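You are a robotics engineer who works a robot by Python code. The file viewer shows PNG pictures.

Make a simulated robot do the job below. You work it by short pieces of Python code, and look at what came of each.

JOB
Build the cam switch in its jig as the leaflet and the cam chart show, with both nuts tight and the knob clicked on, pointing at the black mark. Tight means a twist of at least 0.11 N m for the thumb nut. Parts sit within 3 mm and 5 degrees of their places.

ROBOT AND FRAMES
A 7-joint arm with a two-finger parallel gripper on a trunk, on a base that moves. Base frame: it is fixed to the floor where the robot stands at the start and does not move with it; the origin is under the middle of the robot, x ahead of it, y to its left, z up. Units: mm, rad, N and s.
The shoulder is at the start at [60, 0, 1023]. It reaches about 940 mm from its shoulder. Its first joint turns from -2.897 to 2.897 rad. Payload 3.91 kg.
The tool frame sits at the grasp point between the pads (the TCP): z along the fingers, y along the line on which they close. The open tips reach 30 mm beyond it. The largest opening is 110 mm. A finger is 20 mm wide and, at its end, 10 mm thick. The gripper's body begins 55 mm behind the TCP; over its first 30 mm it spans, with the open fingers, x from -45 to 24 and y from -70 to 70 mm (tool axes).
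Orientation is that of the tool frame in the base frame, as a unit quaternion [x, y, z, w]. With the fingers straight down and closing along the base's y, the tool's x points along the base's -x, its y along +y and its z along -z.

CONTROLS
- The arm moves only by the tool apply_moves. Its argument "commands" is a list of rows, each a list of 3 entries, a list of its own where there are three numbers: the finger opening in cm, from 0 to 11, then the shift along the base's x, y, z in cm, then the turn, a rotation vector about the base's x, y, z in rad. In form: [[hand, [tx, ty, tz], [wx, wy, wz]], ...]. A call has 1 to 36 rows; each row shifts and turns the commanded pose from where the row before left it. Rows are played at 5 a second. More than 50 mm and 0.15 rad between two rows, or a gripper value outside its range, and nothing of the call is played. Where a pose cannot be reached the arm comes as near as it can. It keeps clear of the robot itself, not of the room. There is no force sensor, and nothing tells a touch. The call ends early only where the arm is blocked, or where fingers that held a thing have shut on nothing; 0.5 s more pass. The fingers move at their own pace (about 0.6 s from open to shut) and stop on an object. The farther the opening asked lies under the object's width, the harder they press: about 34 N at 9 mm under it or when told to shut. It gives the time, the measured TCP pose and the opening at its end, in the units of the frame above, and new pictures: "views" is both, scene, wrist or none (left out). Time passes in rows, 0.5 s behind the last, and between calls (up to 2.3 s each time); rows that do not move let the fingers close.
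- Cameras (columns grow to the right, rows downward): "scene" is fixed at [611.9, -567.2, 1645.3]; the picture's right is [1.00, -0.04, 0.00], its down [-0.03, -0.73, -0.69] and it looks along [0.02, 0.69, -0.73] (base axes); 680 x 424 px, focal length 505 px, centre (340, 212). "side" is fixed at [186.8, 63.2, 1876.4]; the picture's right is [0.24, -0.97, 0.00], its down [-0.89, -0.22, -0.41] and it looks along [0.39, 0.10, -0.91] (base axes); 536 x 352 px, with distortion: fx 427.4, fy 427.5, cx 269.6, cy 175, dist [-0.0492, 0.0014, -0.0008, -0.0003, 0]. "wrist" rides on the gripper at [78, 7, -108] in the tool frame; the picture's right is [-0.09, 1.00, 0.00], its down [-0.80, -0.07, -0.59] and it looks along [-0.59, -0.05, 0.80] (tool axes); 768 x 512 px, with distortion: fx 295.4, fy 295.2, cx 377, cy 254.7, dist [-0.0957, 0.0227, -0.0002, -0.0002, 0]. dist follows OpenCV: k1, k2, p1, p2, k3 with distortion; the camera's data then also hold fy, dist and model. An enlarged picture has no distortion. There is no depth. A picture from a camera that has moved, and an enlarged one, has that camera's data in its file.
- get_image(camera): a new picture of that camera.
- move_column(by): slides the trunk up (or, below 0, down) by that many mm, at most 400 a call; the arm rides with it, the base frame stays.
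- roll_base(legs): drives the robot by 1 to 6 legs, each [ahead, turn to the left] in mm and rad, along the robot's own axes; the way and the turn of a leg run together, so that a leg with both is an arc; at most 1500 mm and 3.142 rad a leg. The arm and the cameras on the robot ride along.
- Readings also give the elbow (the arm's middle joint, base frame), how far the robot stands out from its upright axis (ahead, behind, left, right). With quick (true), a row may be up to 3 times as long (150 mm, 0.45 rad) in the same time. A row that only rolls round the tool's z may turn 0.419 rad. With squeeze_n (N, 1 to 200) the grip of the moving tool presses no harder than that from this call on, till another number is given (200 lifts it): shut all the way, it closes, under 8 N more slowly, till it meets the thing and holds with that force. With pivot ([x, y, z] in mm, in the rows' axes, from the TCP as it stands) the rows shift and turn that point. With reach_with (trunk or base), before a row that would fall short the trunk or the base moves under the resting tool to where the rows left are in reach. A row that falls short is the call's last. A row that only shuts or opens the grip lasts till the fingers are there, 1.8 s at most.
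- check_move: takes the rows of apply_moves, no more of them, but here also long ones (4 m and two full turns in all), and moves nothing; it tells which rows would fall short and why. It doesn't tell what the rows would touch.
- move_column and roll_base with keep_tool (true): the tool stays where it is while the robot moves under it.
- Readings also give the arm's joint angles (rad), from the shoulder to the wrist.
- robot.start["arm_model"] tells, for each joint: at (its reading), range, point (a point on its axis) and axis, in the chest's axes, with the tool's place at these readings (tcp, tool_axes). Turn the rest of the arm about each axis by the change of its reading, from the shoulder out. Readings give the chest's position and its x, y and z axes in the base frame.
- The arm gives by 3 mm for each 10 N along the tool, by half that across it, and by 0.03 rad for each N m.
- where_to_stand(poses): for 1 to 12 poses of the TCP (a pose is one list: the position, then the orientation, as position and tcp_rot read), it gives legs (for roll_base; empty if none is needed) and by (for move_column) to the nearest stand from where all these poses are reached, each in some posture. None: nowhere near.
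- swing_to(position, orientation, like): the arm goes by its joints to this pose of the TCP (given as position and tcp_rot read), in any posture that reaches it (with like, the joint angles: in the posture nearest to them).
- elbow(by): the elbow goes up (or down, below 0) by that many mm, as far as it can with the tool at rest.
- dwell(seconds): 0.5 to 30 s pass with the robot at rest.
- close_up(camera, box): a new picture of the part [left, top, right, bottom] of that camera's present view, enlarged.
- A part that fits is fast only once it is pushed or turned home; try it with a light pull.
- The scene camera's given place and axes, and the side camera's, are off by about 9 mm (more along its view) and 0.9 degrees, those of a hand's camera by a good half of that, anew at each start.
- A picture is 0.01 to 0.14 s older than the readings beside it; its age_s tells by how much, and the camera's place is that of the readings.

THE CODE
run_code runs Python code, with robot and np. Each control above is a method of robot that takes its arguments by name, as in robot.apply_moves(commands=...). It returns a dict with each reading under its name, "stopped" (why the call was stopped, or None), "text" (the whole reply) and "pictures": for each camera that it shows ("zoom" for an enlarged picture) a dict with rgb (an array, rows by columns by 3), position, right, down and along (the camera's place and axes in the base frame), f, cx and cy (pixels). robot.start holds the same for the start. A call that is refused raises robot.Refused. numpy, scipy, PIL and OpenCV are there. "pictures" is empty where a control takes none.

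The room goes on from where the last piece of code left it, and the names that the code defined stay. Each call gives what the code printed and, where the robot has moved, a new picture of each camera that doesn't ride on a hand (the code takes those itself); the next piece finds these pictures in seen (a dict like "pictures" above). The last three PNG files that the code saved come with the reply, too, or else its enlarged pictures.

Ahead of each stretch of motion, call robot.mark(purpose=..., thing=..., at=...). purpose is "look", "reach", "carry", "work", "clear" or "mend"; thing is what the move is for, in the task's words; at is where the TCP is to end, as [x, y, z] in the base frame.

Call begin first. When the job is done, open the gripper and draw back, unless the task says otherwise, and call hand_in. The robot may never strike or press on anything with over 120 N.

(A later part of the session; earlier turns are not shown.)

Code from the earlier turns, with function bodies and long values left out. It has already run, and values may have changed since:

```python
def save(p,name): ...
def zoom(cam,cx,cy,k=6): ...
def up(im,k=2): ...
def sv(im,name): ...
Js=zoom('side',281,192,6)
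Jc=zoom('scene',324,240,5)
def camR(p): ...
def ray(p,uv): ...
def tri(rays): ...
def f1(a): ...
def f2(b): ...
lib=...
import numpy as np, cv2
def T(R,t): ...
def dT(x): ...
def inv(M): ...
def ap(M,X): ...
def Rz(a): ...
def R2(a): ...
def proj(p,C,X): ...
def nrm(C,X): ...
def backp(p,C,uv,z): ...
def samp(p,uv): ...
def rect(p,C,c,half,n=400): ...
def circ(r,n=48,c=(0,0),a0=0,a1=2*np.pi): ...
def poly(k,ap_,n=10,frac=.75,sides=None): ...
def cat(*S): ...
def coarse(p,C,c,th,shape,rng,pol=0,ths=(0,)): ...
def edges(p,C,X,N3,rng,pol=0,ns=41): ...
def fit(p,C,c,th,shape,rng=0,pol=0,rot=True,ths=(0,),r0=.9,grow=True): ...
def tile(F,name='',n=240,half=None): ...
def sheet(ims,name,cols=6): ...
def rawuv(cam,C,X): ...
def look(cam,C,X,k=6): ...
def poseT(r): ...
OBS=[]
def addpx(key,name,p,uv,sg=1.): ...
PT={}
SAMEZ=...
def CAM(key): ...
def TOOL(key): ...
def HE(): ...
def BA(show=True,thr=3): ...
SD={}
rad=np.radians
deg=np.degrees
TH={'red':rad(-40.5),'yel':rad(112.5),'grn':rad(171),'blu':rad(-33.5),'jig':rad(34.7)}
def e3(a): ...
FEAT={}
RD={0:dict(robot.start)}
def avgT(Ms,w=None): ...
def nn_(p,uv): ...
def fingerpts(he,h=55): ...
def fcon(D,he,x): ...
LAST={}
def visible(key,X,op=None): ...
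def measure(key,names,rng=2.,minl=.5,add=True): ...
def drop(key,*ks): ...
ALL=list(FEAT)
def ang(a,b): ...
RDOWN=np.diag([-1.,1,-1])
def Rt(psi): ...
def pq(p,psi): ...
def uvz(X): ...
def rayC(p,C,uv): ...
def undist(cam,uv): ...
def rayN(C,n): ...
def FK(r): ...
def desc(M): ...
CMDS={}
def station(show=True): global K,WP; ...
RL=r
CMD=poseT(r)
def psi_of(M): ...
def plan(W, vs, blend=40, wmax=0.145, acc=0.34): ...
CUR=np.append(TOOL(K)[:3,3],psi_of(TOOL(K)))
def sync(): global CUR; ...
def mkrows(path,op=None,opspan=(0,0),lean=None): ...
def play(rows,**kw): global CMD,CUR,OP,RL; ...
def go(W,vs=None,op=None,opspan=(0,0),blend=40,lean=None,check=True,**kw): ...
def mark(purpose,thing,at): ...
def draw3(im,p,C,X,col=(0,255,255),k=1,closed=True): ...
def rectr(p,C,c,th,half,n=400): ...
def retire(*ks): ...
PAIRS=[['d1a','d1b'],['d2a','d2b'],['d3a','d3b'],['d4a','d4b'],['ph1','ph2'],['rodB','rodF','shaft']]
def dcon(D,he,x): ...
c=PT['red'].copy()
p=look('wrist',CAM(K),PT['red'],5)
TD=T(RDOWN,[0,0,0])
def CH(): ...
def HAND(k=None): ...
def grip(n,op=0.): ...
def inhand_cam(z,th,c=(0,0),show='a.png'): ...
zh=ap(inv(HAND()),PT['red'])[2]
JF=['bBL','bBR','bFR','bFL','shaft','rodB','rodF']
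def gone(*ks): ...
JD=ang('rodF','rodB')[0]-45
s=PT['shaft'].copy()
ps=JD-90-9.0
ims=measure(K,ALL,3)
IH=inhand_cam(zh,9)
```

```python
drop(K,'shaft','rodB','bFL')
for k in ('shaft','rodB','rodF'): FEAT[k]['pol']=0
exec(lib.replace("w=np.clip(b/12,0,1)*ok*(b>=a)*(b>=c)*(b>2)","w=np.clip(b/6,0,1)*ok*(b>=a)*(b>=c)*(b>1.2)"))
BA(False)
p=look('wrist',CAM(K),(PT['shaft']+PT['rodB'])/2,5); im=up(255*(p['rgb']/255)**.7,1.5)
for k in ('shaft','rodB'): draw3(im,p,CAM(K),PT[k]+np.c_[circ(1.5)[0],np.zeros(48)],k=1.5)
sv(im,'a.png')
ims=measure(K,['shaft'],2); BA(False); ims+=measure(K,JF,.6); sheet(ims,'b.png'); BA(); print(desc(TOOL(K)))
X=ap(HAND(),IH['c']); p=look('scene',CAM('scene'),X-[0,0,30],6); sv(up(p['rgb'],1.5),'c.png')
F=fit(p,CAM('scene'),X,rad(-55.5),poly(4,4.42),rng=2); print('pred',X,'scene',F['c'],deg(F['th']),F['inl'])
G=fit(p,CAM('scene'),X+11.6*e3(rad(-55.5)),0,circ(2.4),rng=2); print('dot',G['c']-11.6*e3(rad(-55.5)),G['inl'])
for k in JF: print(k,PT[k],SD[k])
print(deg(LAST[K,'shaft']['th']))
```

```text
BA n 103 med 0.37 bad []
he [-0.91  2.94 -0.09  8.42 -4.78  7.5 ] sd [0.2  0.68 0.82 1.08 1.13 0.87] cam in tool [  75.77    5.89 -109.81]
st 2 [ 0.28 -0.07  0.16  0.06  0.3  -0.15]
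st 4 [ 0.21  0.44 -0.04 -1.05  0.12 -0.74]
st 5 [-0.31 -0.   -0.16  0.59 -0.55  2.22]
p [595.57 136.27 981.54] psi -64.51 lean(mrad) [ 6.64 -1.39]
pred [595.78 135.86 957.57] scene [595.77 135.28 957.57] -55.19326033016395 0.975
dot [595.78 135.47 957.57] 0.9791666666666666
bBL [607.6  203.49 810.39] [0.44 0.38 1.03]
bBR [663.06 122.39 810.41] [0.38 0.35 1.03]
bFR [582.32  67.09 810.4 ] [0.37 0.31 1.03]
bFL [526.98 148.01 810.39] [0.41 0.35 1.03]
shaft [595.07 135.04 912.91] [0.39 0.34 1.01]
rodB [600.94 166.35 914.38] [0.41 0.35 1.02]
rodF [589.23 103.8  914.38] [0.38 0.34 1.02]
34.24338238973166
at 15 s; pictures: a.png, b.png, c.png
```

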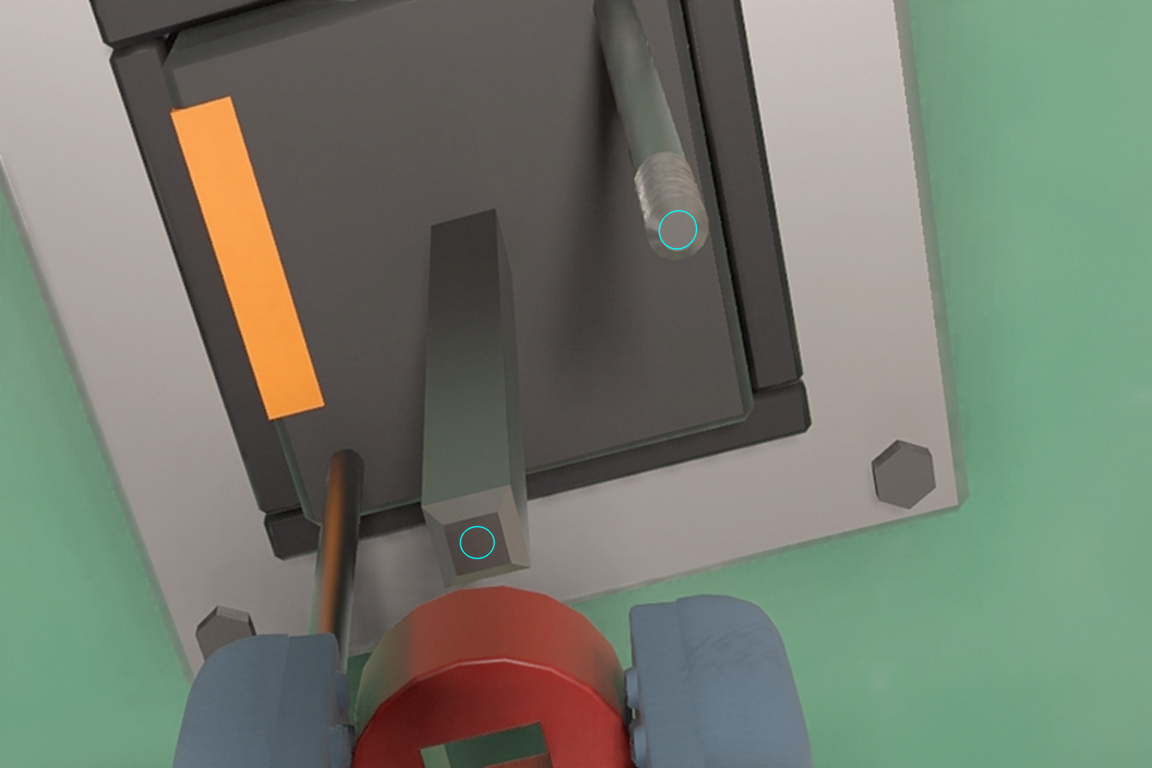

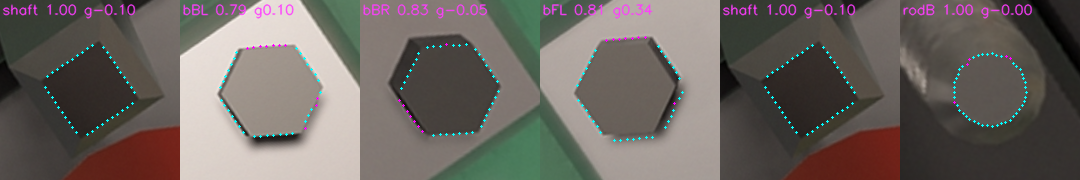

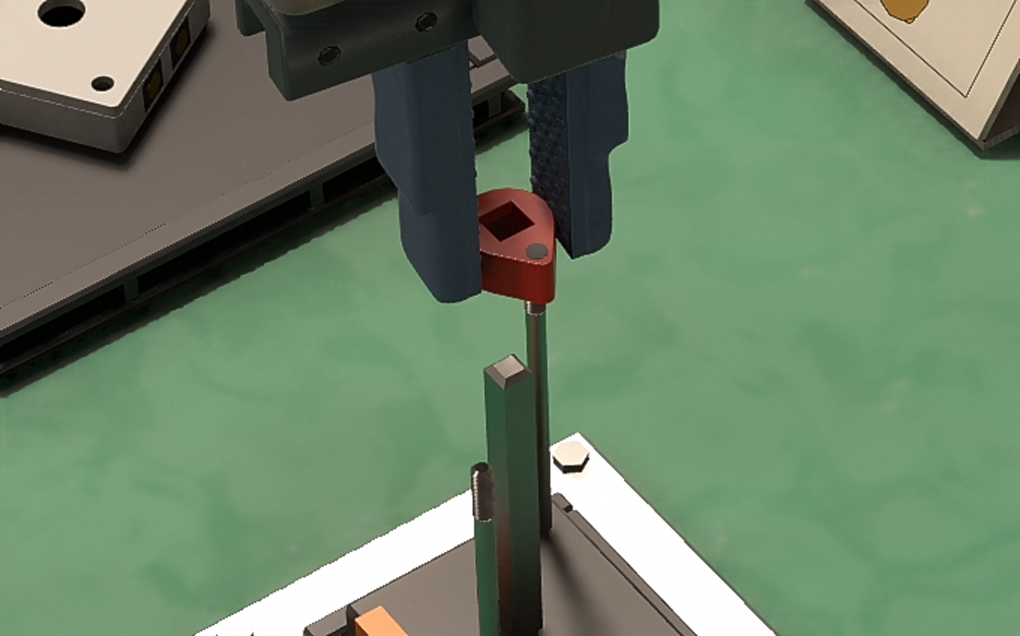

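```python
drop(K,'bFL')
def heldpt(name,Fw,Fs,cam='scene'):
    n='h%d%s'%(K,name); drop(K,n); drop(cam,n); PT[n]=Fs['c'].copy()
    OBS.append((K,n,Fw['n'],.06/150)); OBS.append((cam,n,Fs['n'],.35/3000)); return n
n=heldpt('c',IH,F); BA(); hc=ap(inv(HAND()),PT[n]); print('held',PT[n],hc)
pw=look('wrist',CAM(K),(PT['shaft']+PT['rodB'])/2,5)
print('bar',tri([rayC(Js,CAM('side'),np.array([473,454])/2),rayC(Jc,CAM('scene'),np.array([526,433])/2)]),tri([rayC(Js,CAM('side'),np.array([637,397])/2),rayC(Jc,CAM('scene'),np.array([627,546])/2)]))
def leanfix(want=(0,0)):
    l=TOOL(K)[:2,2]-np.array(want); return [-l[1],l[0],0]
def target(hpt,X,psi,lean=(0,0)):
    # TCP that puts hand point hpt at X
    t=np.array(X,float)-Rz(rad(psi))@np.array(hpt); t[:2]-=np.array(lean)*(-hpt[2]); return np.append(t,psi)
sync(); s=PT['shaft'].copy(); L0=(0.0017,-0.0007); ps=34.35-90-8.95
t=target(hc,s+[0,0,14.5],ps,L0)
go([t+[0,0,10,0],t],[14,8],blend=5,lean=leanfix(L0))
station(False); ims=measure(K,JF,1.5); BA(); print(desc(TOOL(K)))
IH=inhand_cam(hc[2],9,show=None)
X=ap(HAND(),IH['c']); p=look('scene',CAM('scene'),X-[0,0,30],6); sv(up(p['rgb'],1.5),'c.png')
F=fit(p,CAM('scene'),X,rad(-55.5),poly(4,4.42),rng=2); print('pred',X-PT['shaft'],'scene',F['c']-PT['shaft'],deg(F['th']),F['inl']); sheet(ims+[tile(F,'',180)],'b.png')
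```

```text
BA n 104 med 0.32 bad []
he [-1.05  2.85 -0.12  8.11 -4.02  7.55] sd [0.2  0.68 0.82 1.1  1.15 0.88] cam in tool [  75.88    5.76 -109.79]
st 2 [ 0.27 -0.03  0.14  0.02  0.28 -0.15]
st 4 [ 0.27  0.48 -0.23 -1.2   0.11 -0.71]
st 5 [-0.37 -0.03  0.28  0.07 -1.03  1.69]
held [595.68 136.02 957.26] [  0.1   -0.13 -23.84]
bar (array([562.5 , 142.26, 825.83]), [0.03492415073710741, 0.03492415073707912]) (array([583.83, 110.36, 826.13]), [0.10624146982343118, 0.10624146982316747])
moved 5 rows; read p [594.3 134.3 953.2] psi -64.93 lean(mrad) [0. 0.] open 20.1 want [595.03 135.41 951.46 -64.6 ] j7 1.806 
BA n 108 med 0.36 bad [((6, 'shaft'), 17.9)]
he [-0.92  2.93 -0.07  8.23 -4.74  7.64] sd [0.19 0.68 0.82 1.06 1.07 0.85] cam in tool [  75.77    5.88 -109.8 ]
st 4 [ 0.22  0.49 -0.02 -1.04  0.12 -0.79]
st 5 [-0.38  0.02  0.22 -0.02 -0.59  1.45]
st 6 [ 0.01 -0.09 -0.4   0.31 -0.44  1.06]
p [594.75 134.1  952.57] psi -65.01 lean(mrad) [-1.25 -1.38]
in hand [  0.15  -0.1  -23.84] th 8.84 g 0.046 inl 0.86 dot 8.89 11.57
pred [-0.43 -1.22 15.85] scene [-0.23 -1.89 15.85] -56.308009974275414 1.0
at 17 s; pictures: scene, side, c.png, b.png
```

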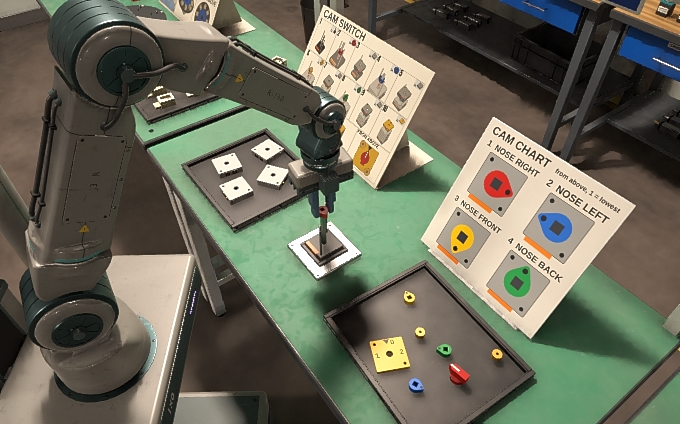

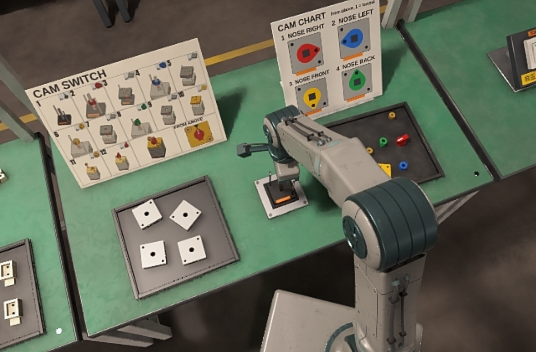

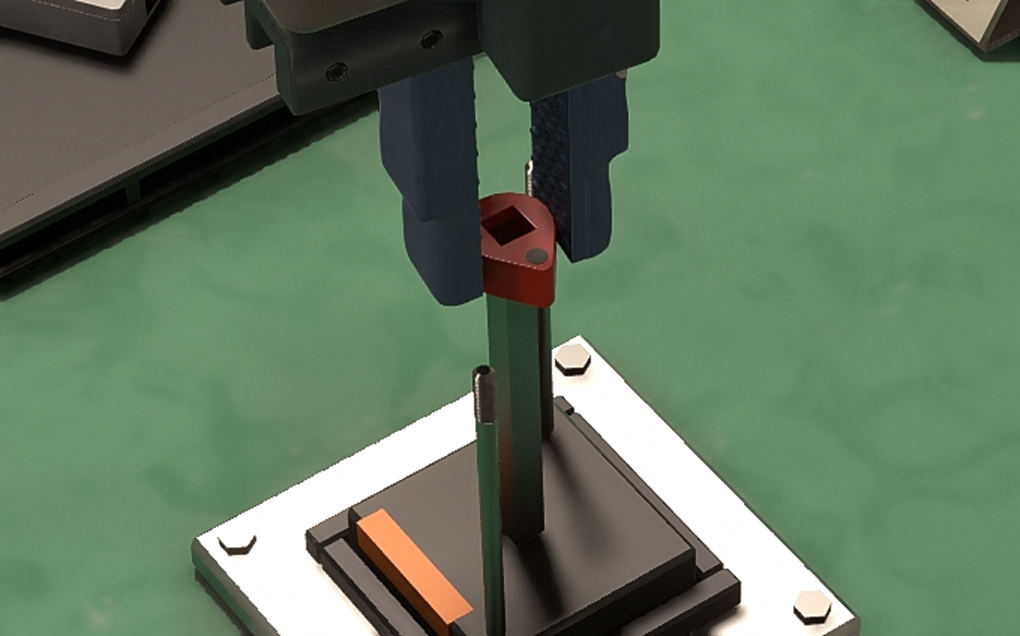

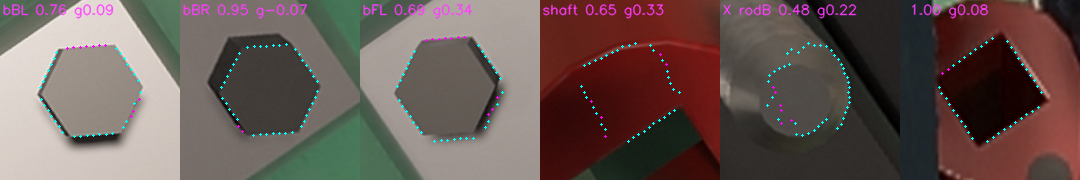

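```python
def rodshape(C,X):
    d=C[:3,3]-X; t=d[:2]/d[2]; a=np.arctan2(t[1],t[0]); u=t/np.linalg.norm(t); v=np.array([-u[1],u[0]]); c=t*1.5
    S=[circ(1.5,36),circ(2.5,24,c,a+np.pi/2,a+3*np.pi/2)]
    l=np.linspace(.2,min(3,np.linalg.norm(t)*10),6)
    for s in (1,-1): S.append((c+l[:,None]*u+2.5*s*v,np.tile(s*v,(6,1))))
    return cat(*S)
def shaftshape(C,X,th):
    d=C[:3,3]-X; t=R2(-th)@d[:2]/d[2]; P,N=poly(4,4.0); return cat(poly(4,2.5),(P+1.5*t,N))
def measure(key,names,rng=2.,minl=.6,add=True):
    cam=key if isinstance(key,str) else 'wrist'; C=CAM(key); ims=[]; pics=[]
    for k in names:
        if not visible(key,PT[k]): continue
        if cam=='wrist' and HELD is not None:
            a=CH()[:3,3]; b=ap(inv(HAND(key)),PT[k]); q=a+(b-a)*np.linspace(0,1,800)[:,None]
            if ((abs(q[:,0])<HELD[0]+2.5)&(abs(q[:,1])<HELD[0]+2.5)&(q[:,2]<HELD[1])&(q[:,2]>HELD[2])).any(): continue
        f=FEAT[k]; sh=f['shape']
        if k.startswith('rod'): sh=rodshape(C,PT[k])
        if k=='shaft': sh=shaftshape(C,PT[k],f['th'])
        p=None; ext=np.abs(sh[0]).max()+rng+1
        for q in pics:
            uv=proj(q,C,PT[k]+np.array([[1,1,0],[1,-1,0],[-1,1,0],[-1,-1,0]])*ext); H,W=q['rgb'].shape[:2]
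            if (uv>3).all() and (uv<[W-3,H-3]).all(): p=q
        if p is None: p=look(cam,C,PT[k]); pics.append(p)
        F=fit(p,C,PT[k],f['th'],sh,rng=rng,pol=f['pol'],rot=f['rot'] and k[0]!='b' or k=='blu',r0=.35 if k in JF else .6,grow=k not in JF); LAST[key,k]=F
        ok=F['inl']>=minl and abs(F['g'])<.3
        if ok and add:
            drop(key,k); d=np.linalg.norm(PT[k]-C[:3,3])
            OBS.append((key,k,F['n'],np.hypot(.25/p['f'],.05/d)*(1 if F['inl']>.75 else 1.6)))
        ims.append(tile(F,('' if ok else 'X ')+k,180))
    return ims
HELD=None; ims=[]
drop(K,'shaft','bFL'); HELD=(11,-24,-36)
n=heldpt('c',IH,F); BA(False)
ims=measure(K,JF,1.5); sheet(ims,'b.png'); BA(); print(desc(TOOL(K)))
print('held',PT[n]-PT['shaft'],ap(inv(HAND()),PT[n]))
for k in sorted(CMDS): print(k,(TOOL(k)[:3,3]-CMDS[k][:3,3]),(TOOL(k)[:2,2]-CMDS[k][:2,2])*1e3,round(psi_of(TOOL(k))-psi_of(CMDS[k]),2),RD[k]['joint angles'])
```

```text
BA n 110 med 0.34 bad [((6, 'rodB'), 11.2)]
he [-1.02  2.88 -0.1   8.12 -4.18  7.61] sd [0.18 0.68 0.81 1.05 1.05 0.83] cam in tool [  75.84    5.79 -109.79]
st 4 [ 0.26  0.52 -0.14 -1.13  0.11 -0.77]
st 5 [-0.29  0.05  0.42  0.16 -1.35  1.67]
st 6 [-0.13 -0.13 -0.33 -0.34  0.38  0.4 ]
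p [594.78 133.95 952.49] psi -64.98 lean(mrad) [-1.02 -0.36]
held [-0.31 -1.58 15.52] [  0.22  -0.11 -24.01]
1 [0.25 0.33 0.21] [ 0.99 -0.39] 0.03 [0.307, -0.061, -0.058, 1.99, -0.003, 1.213, -0.363]
2 [1.13 0.43 0.44] [-2.89 -2.95] 0.09 [-0.201, 0.567, 0.094, 1.868, -0.079, 0.714, 1.047]
3 [ 1.13  0.18 -0.28] [-3.14 -3.6 ] 0.06 [-0.239, 0.635, 0.044, 1.892, -0.047, 0.62, 1.183]
4 [-0.4  -0.07 -0.26] [-1.47 -3.87] -0.07 [-0.161, 0.581, 0.017, 2.004, -0.019, 0.557, 1.141]
5 [ 0.04  0.92 -0.27] [ 3.76 -4.55] 0.03 [-0.555, 0.314, 0.091, 1.923, -0.042, 0.901, 1.785]
6 [-0.25 -0.64  0.91] [ 0.98 -3.88] -0.35 [-0.52, 0.356, 0.127, 1.957, -0.059, 0.834, 1.806]
at 17 s; pictures: b.png
```

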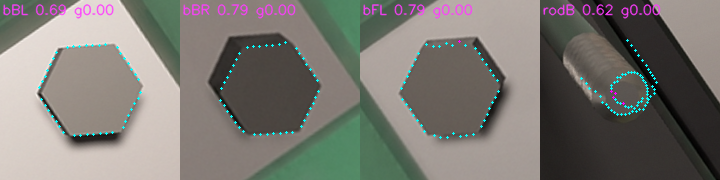

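```python
def coarse(p,C,c,th,shape,rng,pol=0,ths=(0,)):
    P,N=shape; ext=np.linalg.norm(P,axis=1).max()+.6; half=ext+rng; px=np.linalg.norm(c-C[:3,3])/p['f']
    res=max(min(.12,px*.7),half/220); n=int(2*half/res); res=2*half/n
    im=np.sqrt(rect(p,C,c,half,n)+4); sm=max(1.,1.1*px/res); im=cv2.GaussianBlur(im,(0,0),sm)
    gx=np.gradient(im,axis=1)*sm; gy=-np.gradient(im,axis=0)*sm; m=int(rng/res); best=None
    G2=(gx**2+gy**2).sum(-1); e0=.05
    for dth in ths:
        Pw=P@R2(th+dth).T; Nw=N@R2(th+dth).T; S=np.zeros((2*m+1,2*m+1))
        for q,nn in zip(Pw,Nw):
            j=int(round((q[0]+half)/res-.5)); i=int(round((half-q[1])/res-.5)); sl=(slice(i-m,i+m+1),slice(j-m,j+m+1))
            g=gx[sl]*nn[0]+gy[sl]*nn[1]
            g=np.linalg.norm(g,axis=-1) if pol==0 else np.maximum(pol*g.sum(-1),0)/1.732
            S+=(g*g/(G2[sl]+1e-5))**3*np.log1p(g/e0)**.7
        i,j=np.unravel_index(S.argmax(),S.shape)
        if best is None or S.max()>best[0]: best=(S.max(),np.array([c[0]+(j-m)*res,c[1]-(i-m)*res,c[2]]),th+dth)
    return best[1],best[2]
drop(K,'rodB'); BA(False)
ims=measure(K,['rodB'],1.2); F=LAST[K,'rodB']
im=rect(F['p'],CAM(K),PT['rodB'],6,600); im=np.clip((im-30)*2.5,0,255)
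sv(np.hstack([im,tile(F,'',600,6)]),'b.png'); print(F['c']-PT['rodB']); BA(); print('held',PT[n]-PT['shaft'],ap(inv(HAND()),PT[n]))
```

```text
[0.08 0.03 0.  ]
BA n 110 med 0.33 bad []
he [-1.02  2.86 -0.1   8.01 -4.19  7.61] sd [0.18 0.67 0.81 1.03 1.05 0.83] cam in tool [  75.86    5.79 -109.78]
st 4 [ 0.25  0.51 -0.14 -1.15  0.12 -0.75]
st 5 [-0.35  0.03  0.4   0.06 -1.    1.6 ]
st 6 [-0.05 -0.1  -0.31 -0.16 -0.2   0.4 ]
held [-0.31 -1.49 15.43] [  0.24  -0.11 -24.06]
at 17 s; pictures: b.png
```

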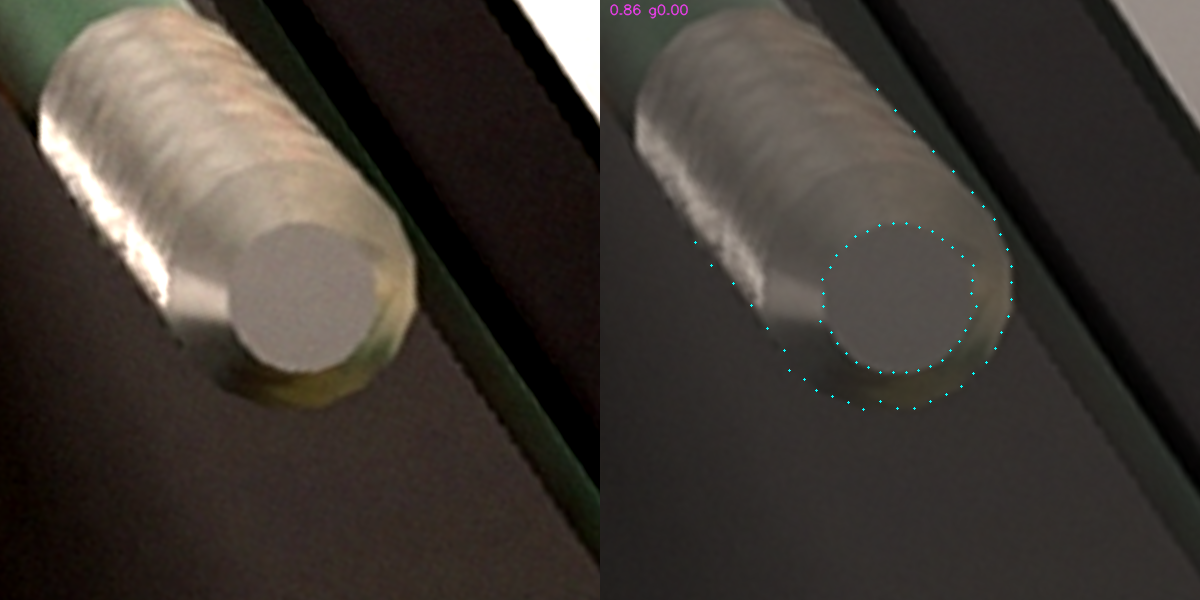

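```python
def camcheck(th_h,th_w,pic='c.png'):
    global IH,hc
    station(False); IH=inhand_cam(hc[2],th_h,c=hc[:2],show=None)
    ims=measure(K,JF,2); BA(False)
    X=ap(HAND(),IH['c']); p=look('scene',CAM('scene'),X,6)
    F=fit(p,CAM('scene'),X,rad(th_w),poly(4,4.42),rng=2)
    print('pred',X-PT['shaft'],'scene',F['c']-PT['shaft'],deg(F['th']),F['inl'])
    if F['inl']>.8 and IH['inl']>.7 and abs(F['g'])<.2:
        n=heldpt('c',IH,F); BA(); print('held',PT[n]-PT['shaft'],ap(inv(HAND()),PT[n]))
    print(desc(TOOL(K)),'err',TOOL(K)[:3,3]-CMD[:3,3],RL['joint angles'])
    sheet(ims+[tile(F,'',180),tile(IH,'',180)],'b.png',9); sv(np.hstack([IH['p']['rgb'],cv2.resize(up(p['rgb'],1),(821,512))]),pic)
sync(); t=target(hc,PT['shaft']+[0,-.15,13.8],-64.65,L0)
go([t,t-[0,0,7,0]],[2.5,4],blend=.5)
camcheck(9,-55.6)
```

```text
moved 5 rows; read p [595.1 135.9 943. ] psi -64.42 lean(mrad) [-3.82 -2.32] open 20.1 want [595.09 135.26 943.62 -64.65] j7 1.805 
in hand [  0.14  -0.12 -23.84] th 9.17 g 0.046 inl 0.98 dot 8.95 11.59
pred [0.1  0.56 6.07] scene [0.14 0.43 6.07] -55.27439775878841 0.95
BA n 116 med 0.33 bad []
he [-1.01  2.81 -0.11  7.72 -4.26  7.76] sd [0.17 0.67 0.81 1.   1.   0.81] cam in tool [  75.9     5.8  -109.75]
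st 5 [-0.39  0.09  0.58 -0.15 -1.14  1.87]
st 6 [-0.09 -0.01 -0.21  0.01 -0.47  0.13]
st 7 [ 0.2  -0.22 -0.4  -0.45  0.37  0.16]
held [0.13 0.52 5.98] [  0.18  -0.12 -23.93]
p [595.33 136.03 942.75] psi -64.42 lean(mrad) [-1.46 -1.67] err [-0.02  0.21  0.03] [-0.524, 0.375, 0.127, 1.96, -0.065, 0.812, 1.805]
at 18 s; pictures: scene, side, b.png, c.png
```

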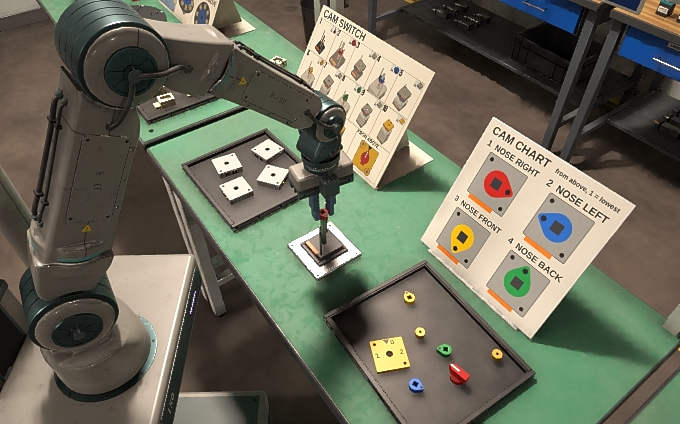

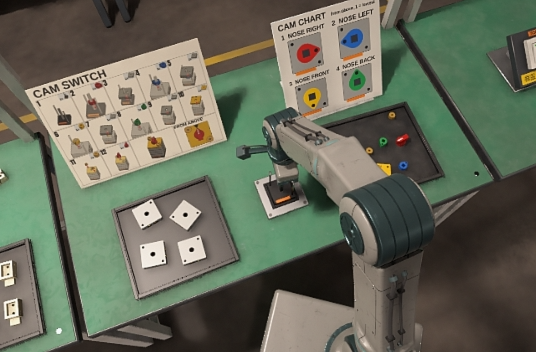

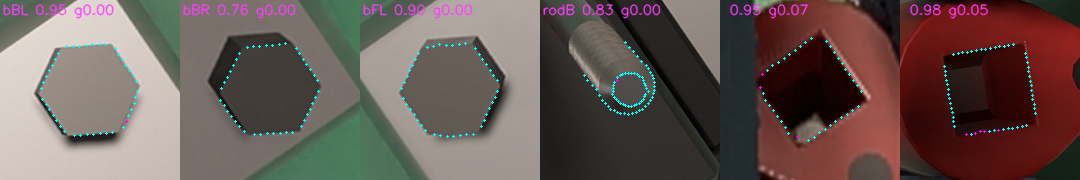

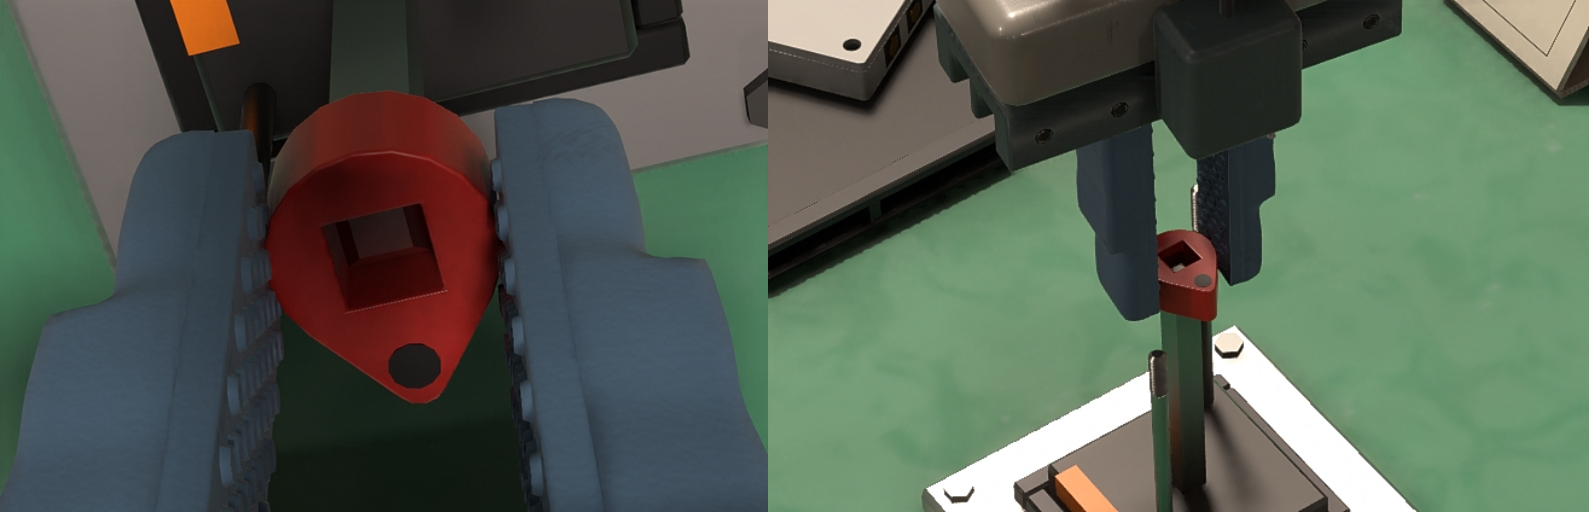

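```python
sync(); t=CUR.copy(); t[:2]+=[-.05,-.3]; t[2]=862.7; t[3]=-64.55
go([t],[13]); camcheck(9,-55.6)
```

```text
moved 9 rows; read p [595.7 135.  864.1] psi -64.42 lean(mrad) [-3.82 -2.32] open 20.1 want [595.28 135.73 862.7  -64.55] j7 1.822 
in hand [  0.32  -1.35 -23.84] th -2.85 g -0.218 inl 0.64 dot -3.22 10.81
pred [ -0.44  -0.76 -73.46] scene [  0.84   0.36 -73.46] -60.450325277049025 0.575
p [595.7  135.34 863.34] psi -64.41 lean(mrad) [ 0.37 -0.17] err [ 0.4  -0.17  0.66] [-0.545, 0.52, 0.101, 2.012, -0.086, 0.614, 1.822]
at 20 s; pictures: scene, side, b.png, c.png
```

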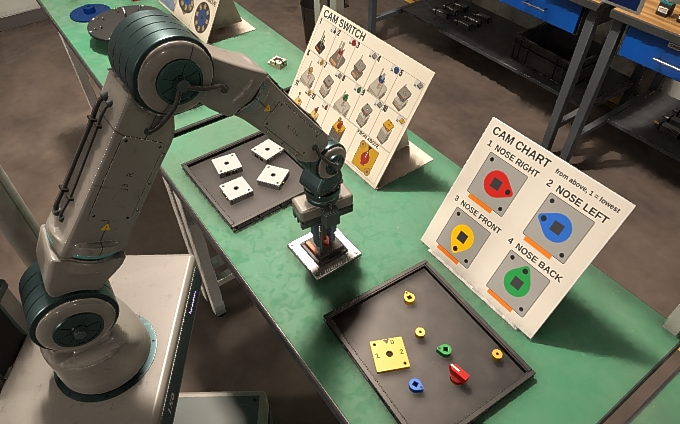

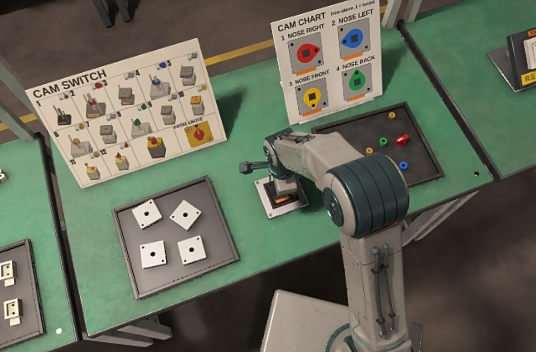

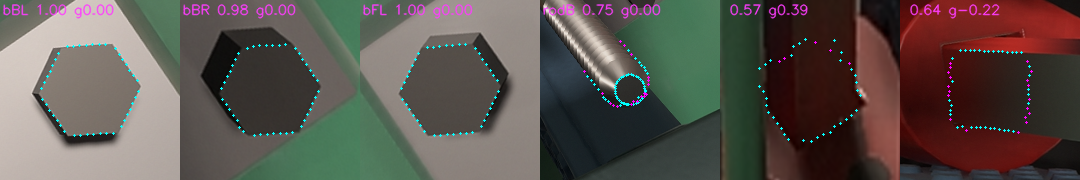

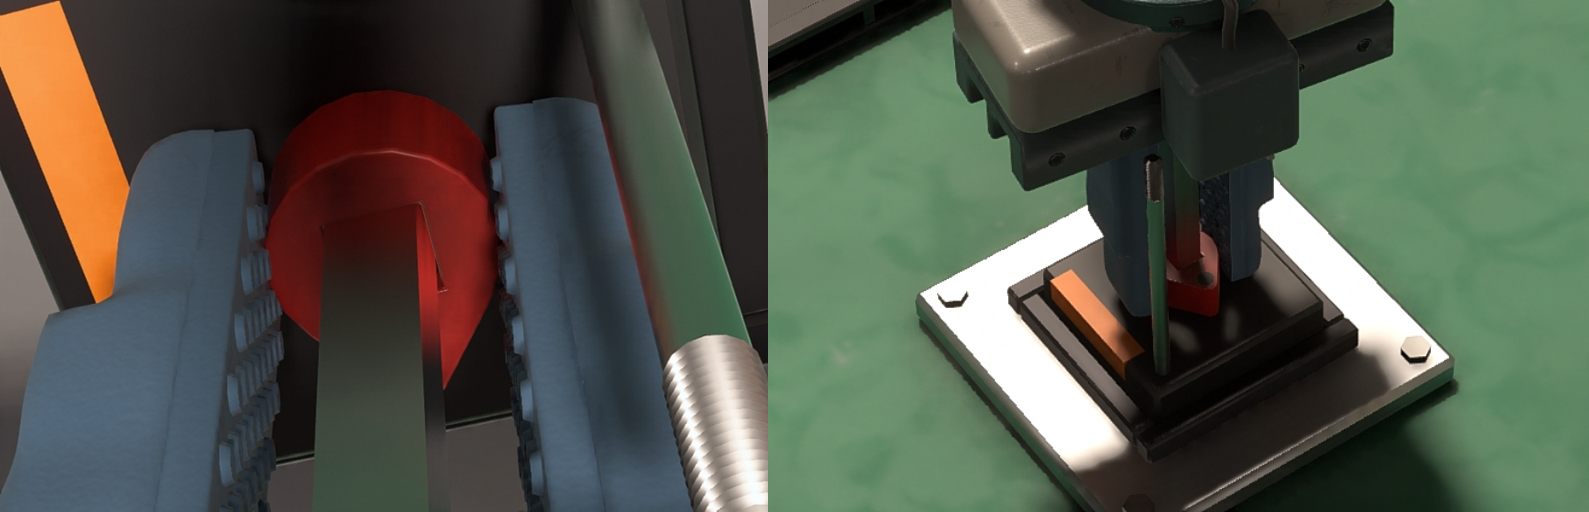

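```python
def deckdir(d):
    a,b=(d+'a',d+'b') if d!='plate' else ('ph2','ph1'); return ang(a,b)[0]-45
def near(a,ref,per=180): return a+per*round((ref-a)/per)
sync(); mark('clear','red cam',[CUR[0],CUR[1],965]); play([[2.9,[0,0,0],[0,0,0]]]); HELD=None
def gosplit(W,vs,blend,zsplit,op,m2,lean=None):
    # one flowing path; the fingers change their opening once above zsplit
    path=plan([CUR]+list(W),vs,blend); rows=mkrows(path,lean=lean); i=int(np.argmax(path[:,2]>=zsplit))
    for r_ in rows[i:]: r_[0]=op
    t=robot.check_move(commands=rows[:36])['text']
    if 'every row is in reach' not in t: print(t); raise RuntimeError('reach')
    mark(*m2); play(rows)
c=PT['d2'].copy(); ps=near(deckdir('d2')-90,-20); print(ps)
gosplit([[CUR[0],CUR[1],995,CUR[3]],[c[0],c[1],965,ps],[c[0],c[1],c[2]+44,ps]],[30,45,30],[(35,60),(90,70)],950,7.6,('reach','first deck',c+[0,0,21]))
station(False); sv(WP['rgb'],'a.png'); ims=measure(K,ALL,2.5); sheet(ims,'b.png',9); BA(); print(desc(TOOL(K)),ap(inv(HAND()),PT['d2']))
p1=look('scene',CAM('scene'),PT['shaft']-[0,0,50],6); p2=look('side',CAM('side'),PT['shaft']-[0,0,50],6)
sv(np.hstack([up(p1['rgb'],1.5),cv2.resize(up(p2['rgb'],1),(971,636),interpolation=cv2.INTER_CUBIC)]),'c.png')
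```

```text
moved 1 rows; read p [596.  135.4 863.6] psi -64.42 lean(mrad) [-3.82 -2.32] open 29.0 want [595.7  135.34 863.34 -64.41] j7 1.822 
-21.310000000000002
moved 15 rows; read p [471.3 362.8 862.1] psi -21.68 lean(mrad) [-1.59  2.34] open 76.2 want [472.54 362.71 862.26 -21.31] j7 1.696 
BA n 129 med 0.36 bad []
he [-1.09  2.74 -0.13  7.35 -3.79  7.75] sd [0.15 0.65 0.81 0.88 0.87 0.7 ] cam in tool [  75.98    5.73 -109.72]
st 7 [ 0.14 -0.27 -0.46  0.19  0.34  0.34]
st 8 [ 0.15  0.2   0.3  -3.02  0.04 -0.67]
st 9 [ 0.09  0.08 -0.08  0.45 -0.49 -0.13]
p [471.53 363.89 861.75] psi -21.59 lean(mrad) [0.13 0.88] [  1.41  -0.81 -43.56]
at 24 s; pictures: scene, side, a.png, b.png, c.png
```

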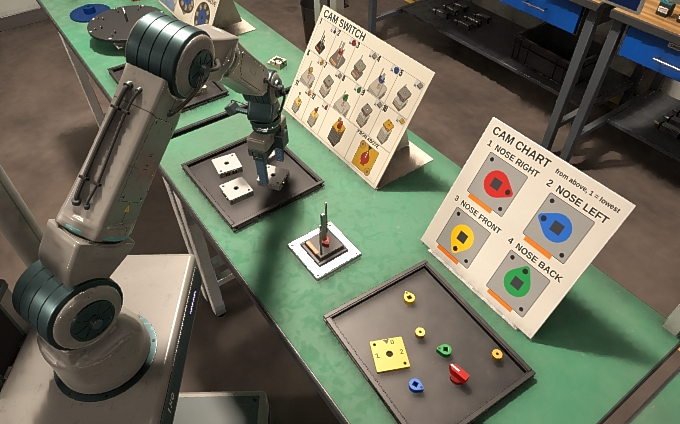

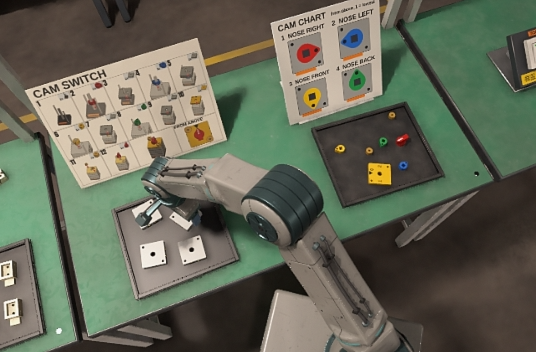

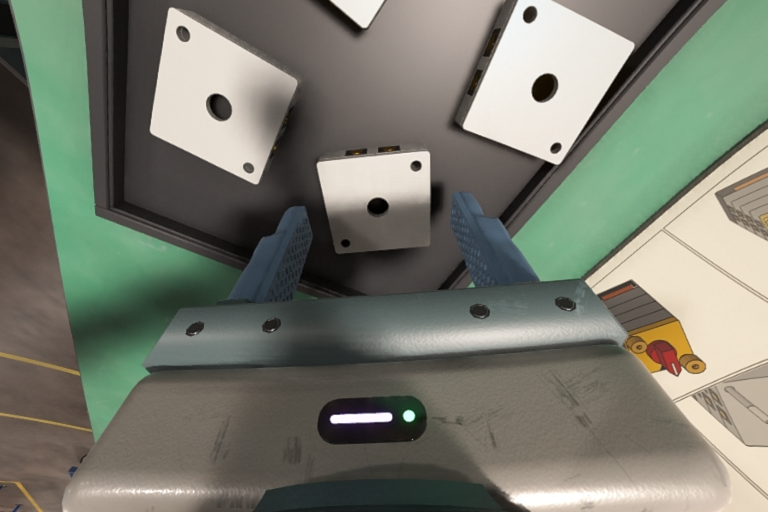

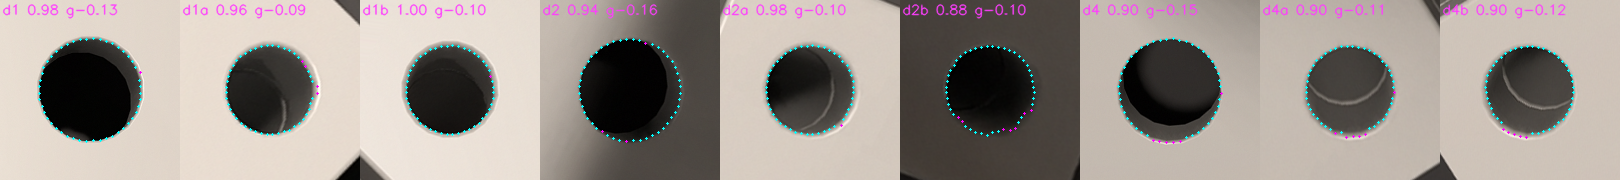

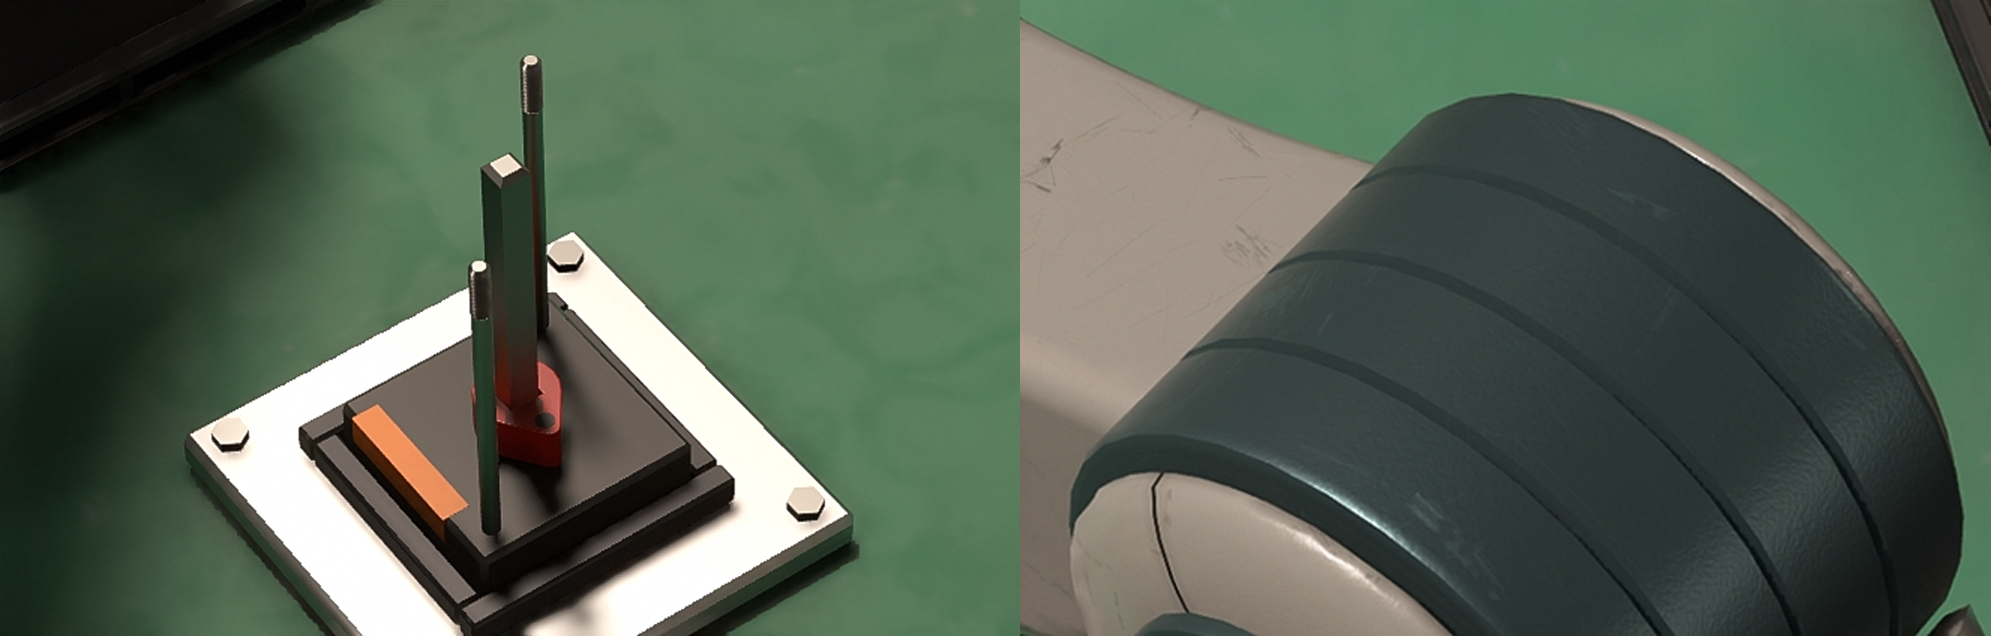

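```python
def jigcheck(cam='scene'):
    ims=measure(cam,['shaft','rodB','rodF'],1.2,add=False)
    print('jig',cam,{k:((LAST[cam,k]['c']-PT[k])[:2].round(2).tolist(),round(LAST[cam,k]['inl'],2)) for k in ['shaft','rodB','rodF']}); return ims
jigcheck()
def camseat(th,ztop,cam='scene'):
    X=np.append(PT['shaft'][:2],ztop)+11.6*e3(rad(th)); p=look(cam,CAM(cam),X); G=fit(p,CAM(cam),X,0,circ(2.4),rng=2.5,rot=False); print('dot off',G['c']-X,G['inl']); return G
camseat(-55.6,837.3)
for k in FEAT:
    if k[0]=='d' and len(k)==3 or k in('ph1','ph2'): FEAT[k]['shape']=circ(3.02)
    if k in('d1','d2','d3','d4','plate'): FEAT[k]['shape']=circ(6.4)
def inhand_deck(z,back,c=(0,0),show='a.png'):
    C=CH(); X=np.array([c[0],c[1],z],float); Fs=[]
    for s,r_ in ((0,6.4),(1,3.02),(-1,3.02)):
        Y=X+s*31.82*e3(rad(back+45)); p=look('wrist',C,Y,6); Fs.append(fit(p,C,Y,0,circ(r_,72),rng=2.5,pol=1,rot=False,r0=.5))
    d=Fs[1]['c']-Fs[2]['c']; L=np.linalg.norm(d); th=np.arctan2(d[1],d[0])-np.pi/4; m=(Fs[1]['c']+Fs[2]['c'])/2
    p=look('wrist',C,X,3); O=fit(p,C,m,th,poly(4,DW/2,30,.85),r0=1.2)
    print('in hand',m,'mid',Fs[0]['c'][:2],'back %.2f'%deg(th),'L %.2f -> z %.2f'%(L,C[2,3]+(z-C[2,3])*63.64/L),[round(f['inl'],2) for f in Fs],'outline',O['c'][:2],'%.2f g %.2f inl %.2f'%(deg(O['th']),O['g'],O['inl']))
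    if show: sv(np.hstack([p['rgb'],tile(O,'',512,42),np.vstack([tile(f,'',256) for f in Fs[1:]])]),show)
    return dict(c=m,th=th,F=Fs,O=O,p=p)
DW=58.
def descend(names,name,dz,ps,op=None):
    sync(); c=PT[name].copy()
    go([[c[0],c[1],c[2]+dz+10,ps],[c[0],c[1],c[2]+dz,ps]],[14,9],blend=5,lean=leanfix(),op=op)
    station(False); ims=measure(K,ALL,2); sheet(ims,'b.png',9); BA(); h=ap(inv(HAND()),PT[name]); print(desc(TOOL(K)),h)
    ok=any(o[0]==K and o[1] in names for o in OBS) and abs(h[:2]).max()<2.5
    if not ok: sv(WP['rgb'],'a.png'); raise RuntimeError('part not where expected')
    return h
ps=near(deckdir('d2')-90,-20)
h=descend(['d2','d2a'],'d2',21,ps); L0=TOOL(K)[:2,2].copy()
grip(25); gone('d2','d2a','d2b'); ID=inhand_deck(h[2],90)
```

```text
jig scene {'shaft': ([0.48, 0.16], 0.86), 'rodB': ([0.41, 0.23], 0.81), 'rodF': ([0.52, 0.29], 0.75)}
dot off [0.84 0.46 0.  ] 1.0
moved 4 rows; read p [473.7 362.4 838.8] psi -21.09 lean(mrad) [-1.6   2.33] open 76.2 want [472.55 362.66 839.19 -21.3 ] j7 1.693 
BA n 137 med 0.36 bad []
he [-1.09  2.67 -0.17  7.24 -3.85  7.83] sd [0.15 0.65 0.8  0.84 0.82 0.66] cam in tool [  76.05    5.74 -109.72]
st 8 [ 0.16  0.21  0.3  -3.03  0.08 -0.72]
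st 9 [ 0.09  0.19 -0.06  0.41 -0.2  -0.22]
st 10 [-0.06 -0.23  0.01  0.2  -0.6   0.55]
p [473.39 362.31 839.85] psi -21.09 lean(mrad) [0.89 1.99] [ -0.99   0.09 -21.72]
moved 1 rows; read p [473.7 362.8 838.9] psi -21.09 lean(mrad) [0.37 1.97] open 59.6 want [472.55 362.66 839.19 -21.3 ] j7 1.693 
in hand [ -0.36  -0.12 -21.72] mid [-0.43 -0.11] back 89.85 L 64.00 -> z -20.97 [0.92, 0.99, 0.94] outline [-0.37 -0.14] 89.78 g 1.15 inl 0.87
at 26 s; pictures: scene, side, b.png, a.png
```

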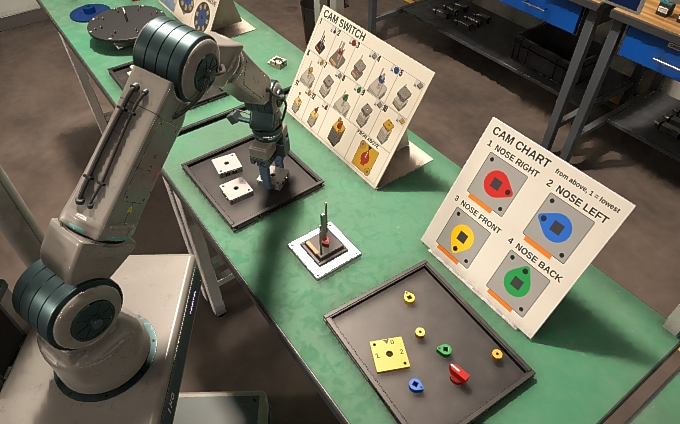

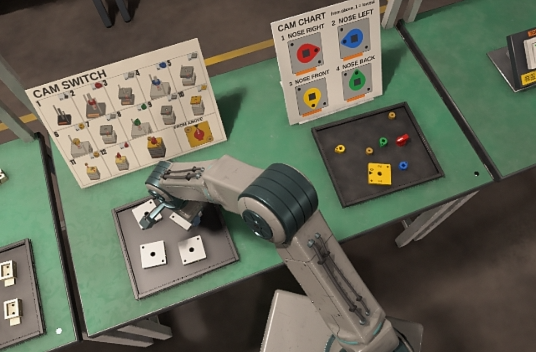

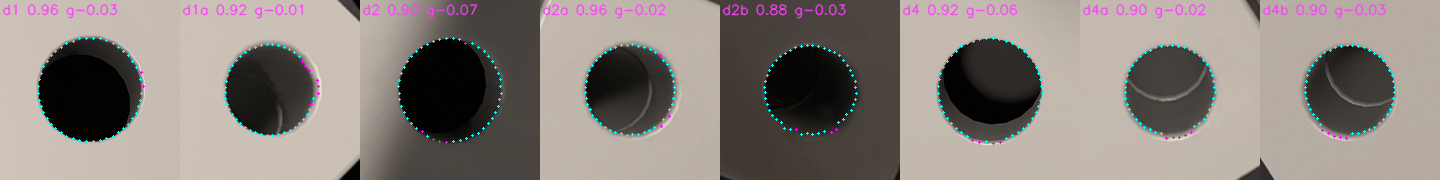

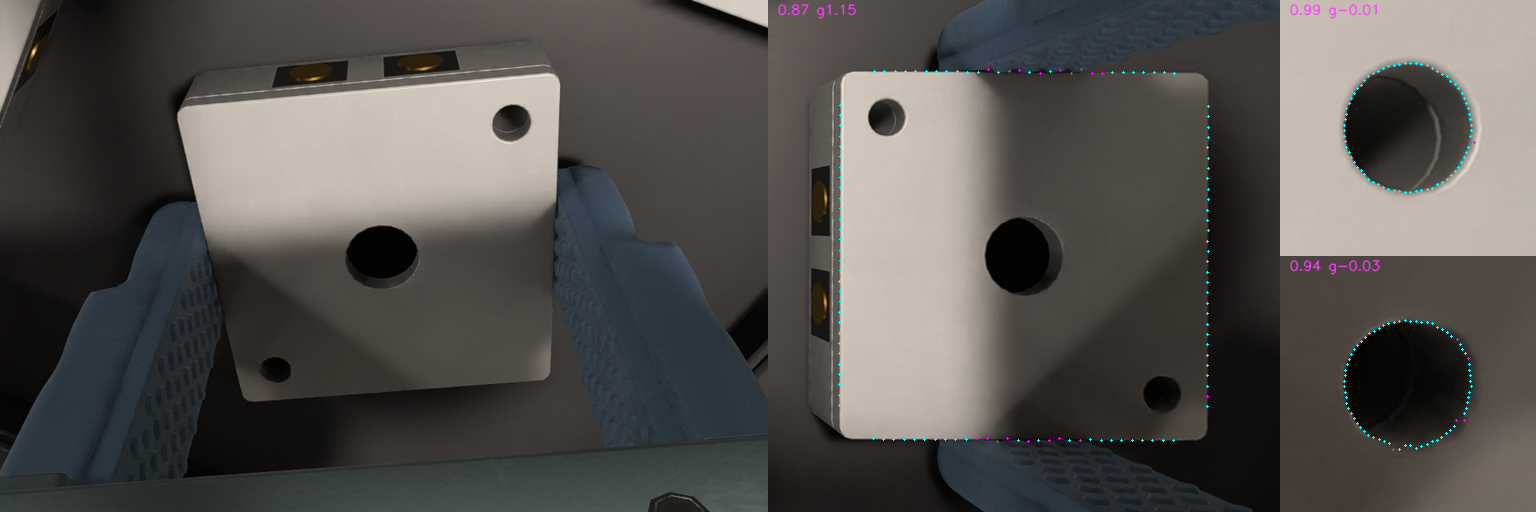

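```python
DW=60.; DH=16.3
SAMEZ.append(['shaft'])
def rejig(cams=('scene',)):
    old={k:PT[k].copy() for k in ['shaft','rodB','rodF']}
    retire('shaft','rodB','rodF'); PAIRS.append(['rodB','rodF','shaft']); ims=[]
    for cam in cams: ims+=measure(cam,['shaft','rodB','rodF'],1.5)
    BA(False); print('jig moved',{k:(PT[k]-old[k]).round(2).tolist() for k in old},'dir',ang('rodF','rodB')[0]-45); return ims
rejig()
ID=inhand_deck(-21.0,90,show=None); hc=ID['c'].copy(); HELD=(30,hc[2],hc[2]-DH)
def deckcheck(back,H=DH):
    global ID,hc,OFF
    station(False); ID=inhand_deck(hc[2],back,c=hc[:2],show=None)
    ims=measure(K,JF,2); BA(False); pts={}
    for nm,Fw,r_ in zip('cab',ID['F'],(6.4,3.02,3.02)):
        X=ap(HAND(),Fw['c'])
        for cam in ('scene','side'):
            p=look(cam,CAM(cam),X,6); F=fit(p,CAM(cam),X,0,circ(r_),rng=2,pol=1,rot=False); ok=F['inl']>.85 and abs(F['g'])<.2 and Fw['inl']>.7
            if ok and nm not in pts: pts[nm]=heldpt(nm,Fw,F,cam)
            elif ok: OBS.append((cam,pts[nm],F['n'],.35/2500))
            if ok: ims.append(tile(F,cam+nm,180)); print(cam,nm,'vs pred',(F['c']-X)[:2])
    BA()
    for nm,n in pts.items(): print('held',nm,ap(inv(HAND()),PT[n]))
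    X=ap(HAND(),ID['c']); JD=ang('rodF','rodB')[0]-45; da=near(psi_of(TOOL(K))+deg(ID['th'])-JD,0)
    OFF=np.append(X-(PT['rodB']+PT['rodF'])/2-[0,0,H],da); print('OFF',OFF,desc(TOOL(K)),'err',TOOL(K)[:3,3]-CMD[:3,3],RL['joint angles'])
    p=look('scene',CAM('scene'),X-[0,0,20],6)
    sheet(ims,'b.png',9); sv(np.hstack([ID['p']['rgb'],cv2.resize(up(p['rgb'],1),(821,512))]),'c.png')
sync(); JD=ang('rodF','rodB')[0]-45; ps=JD-deg(ID['th']); s=(PT['rodB']+PT['rodF'])/2
t=target(hc,s+[0,0,DH+4],ps); mark('carry','first deck',[t[0],t[1],863])
go([[CUR[0],CUR[1],t[2]+30,CUR[3]],t+[0,0,30,0],t],[35,45,10],blend=[(110,90),(60,20)],lean=leanfix())
deckcheck(90)
```

```text
jig moved {'shaft': [0.46, 0.21, -0.01], 'rodB': [0.41, 0.25, 0.0], 'rodF': [0.52, 0.24, 0.01]} dir 34.489999999999995
in hand [ -0.77  -0.09 -21.  ] mid [-0.82 -0.1 ] back 89.85 L 63.66 -> z -20.95 [0.92, 1.0, 0.83] outline [-0.78 -0.1 ] 89.78 g -0.02 inl 0.89
moved 14 rows; read p [596.6 135.1 956.8] psi -55.28 lean(mrad) [-3.54  1.86] open 59.5 want [596.04 134.91 955.73 -55.36] j7 1.649 
in hand [ -0.74  -0.17 -21.  ] mid [-0.8  -0.11] back 89.82 L 63.78 -> z -20.71 [0.9, 0.9, 0.93] outline [-0.77 -0.12] 89.78 g -0.05 inl 0.92
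scene c vs pred [ 0.23 -0.76]
scene a vs pred [ 0.28 -0.73]
side a vs pred [ 0.09 -0.02]
scene b vs pred [ 0.33 -0.56]
BA n 148 med 0.34 bad []
he [-1.09  2.65 -0.19  7.12 -3.82  7.77] sd [0.15 0.65 0.8  0.82 0.81 0.65] cam in tool [  76.08    5.74 -109.72]
st 9 [ 0.13  0.19 -0.07  0.4  -0.11 -0.19]
st 10 [-0.02 -0.23 -0.01  0.18 -0.51  0.58]
st 11 [-0.35  0.13  0.06  0.61 -0.89 -0.23]
held c [ -0.54  -0.14 -21.46]
held a [-23.03  22.51 -21.48]
held b [ 22.   -22.85 -21.32]
OFF [-0.05 -0.09  4.12  0.08] p [596.1  134.94 955.86] psi -55.26 lean(mrad) [-5.04 -0.44] err [0.3  0.69 0.95] [-0.485, 0.358, 0.168, 1.948, -0.073, 0.845, 1.649]
at 29 s; pictures: scene, side, b.png, c.png
```

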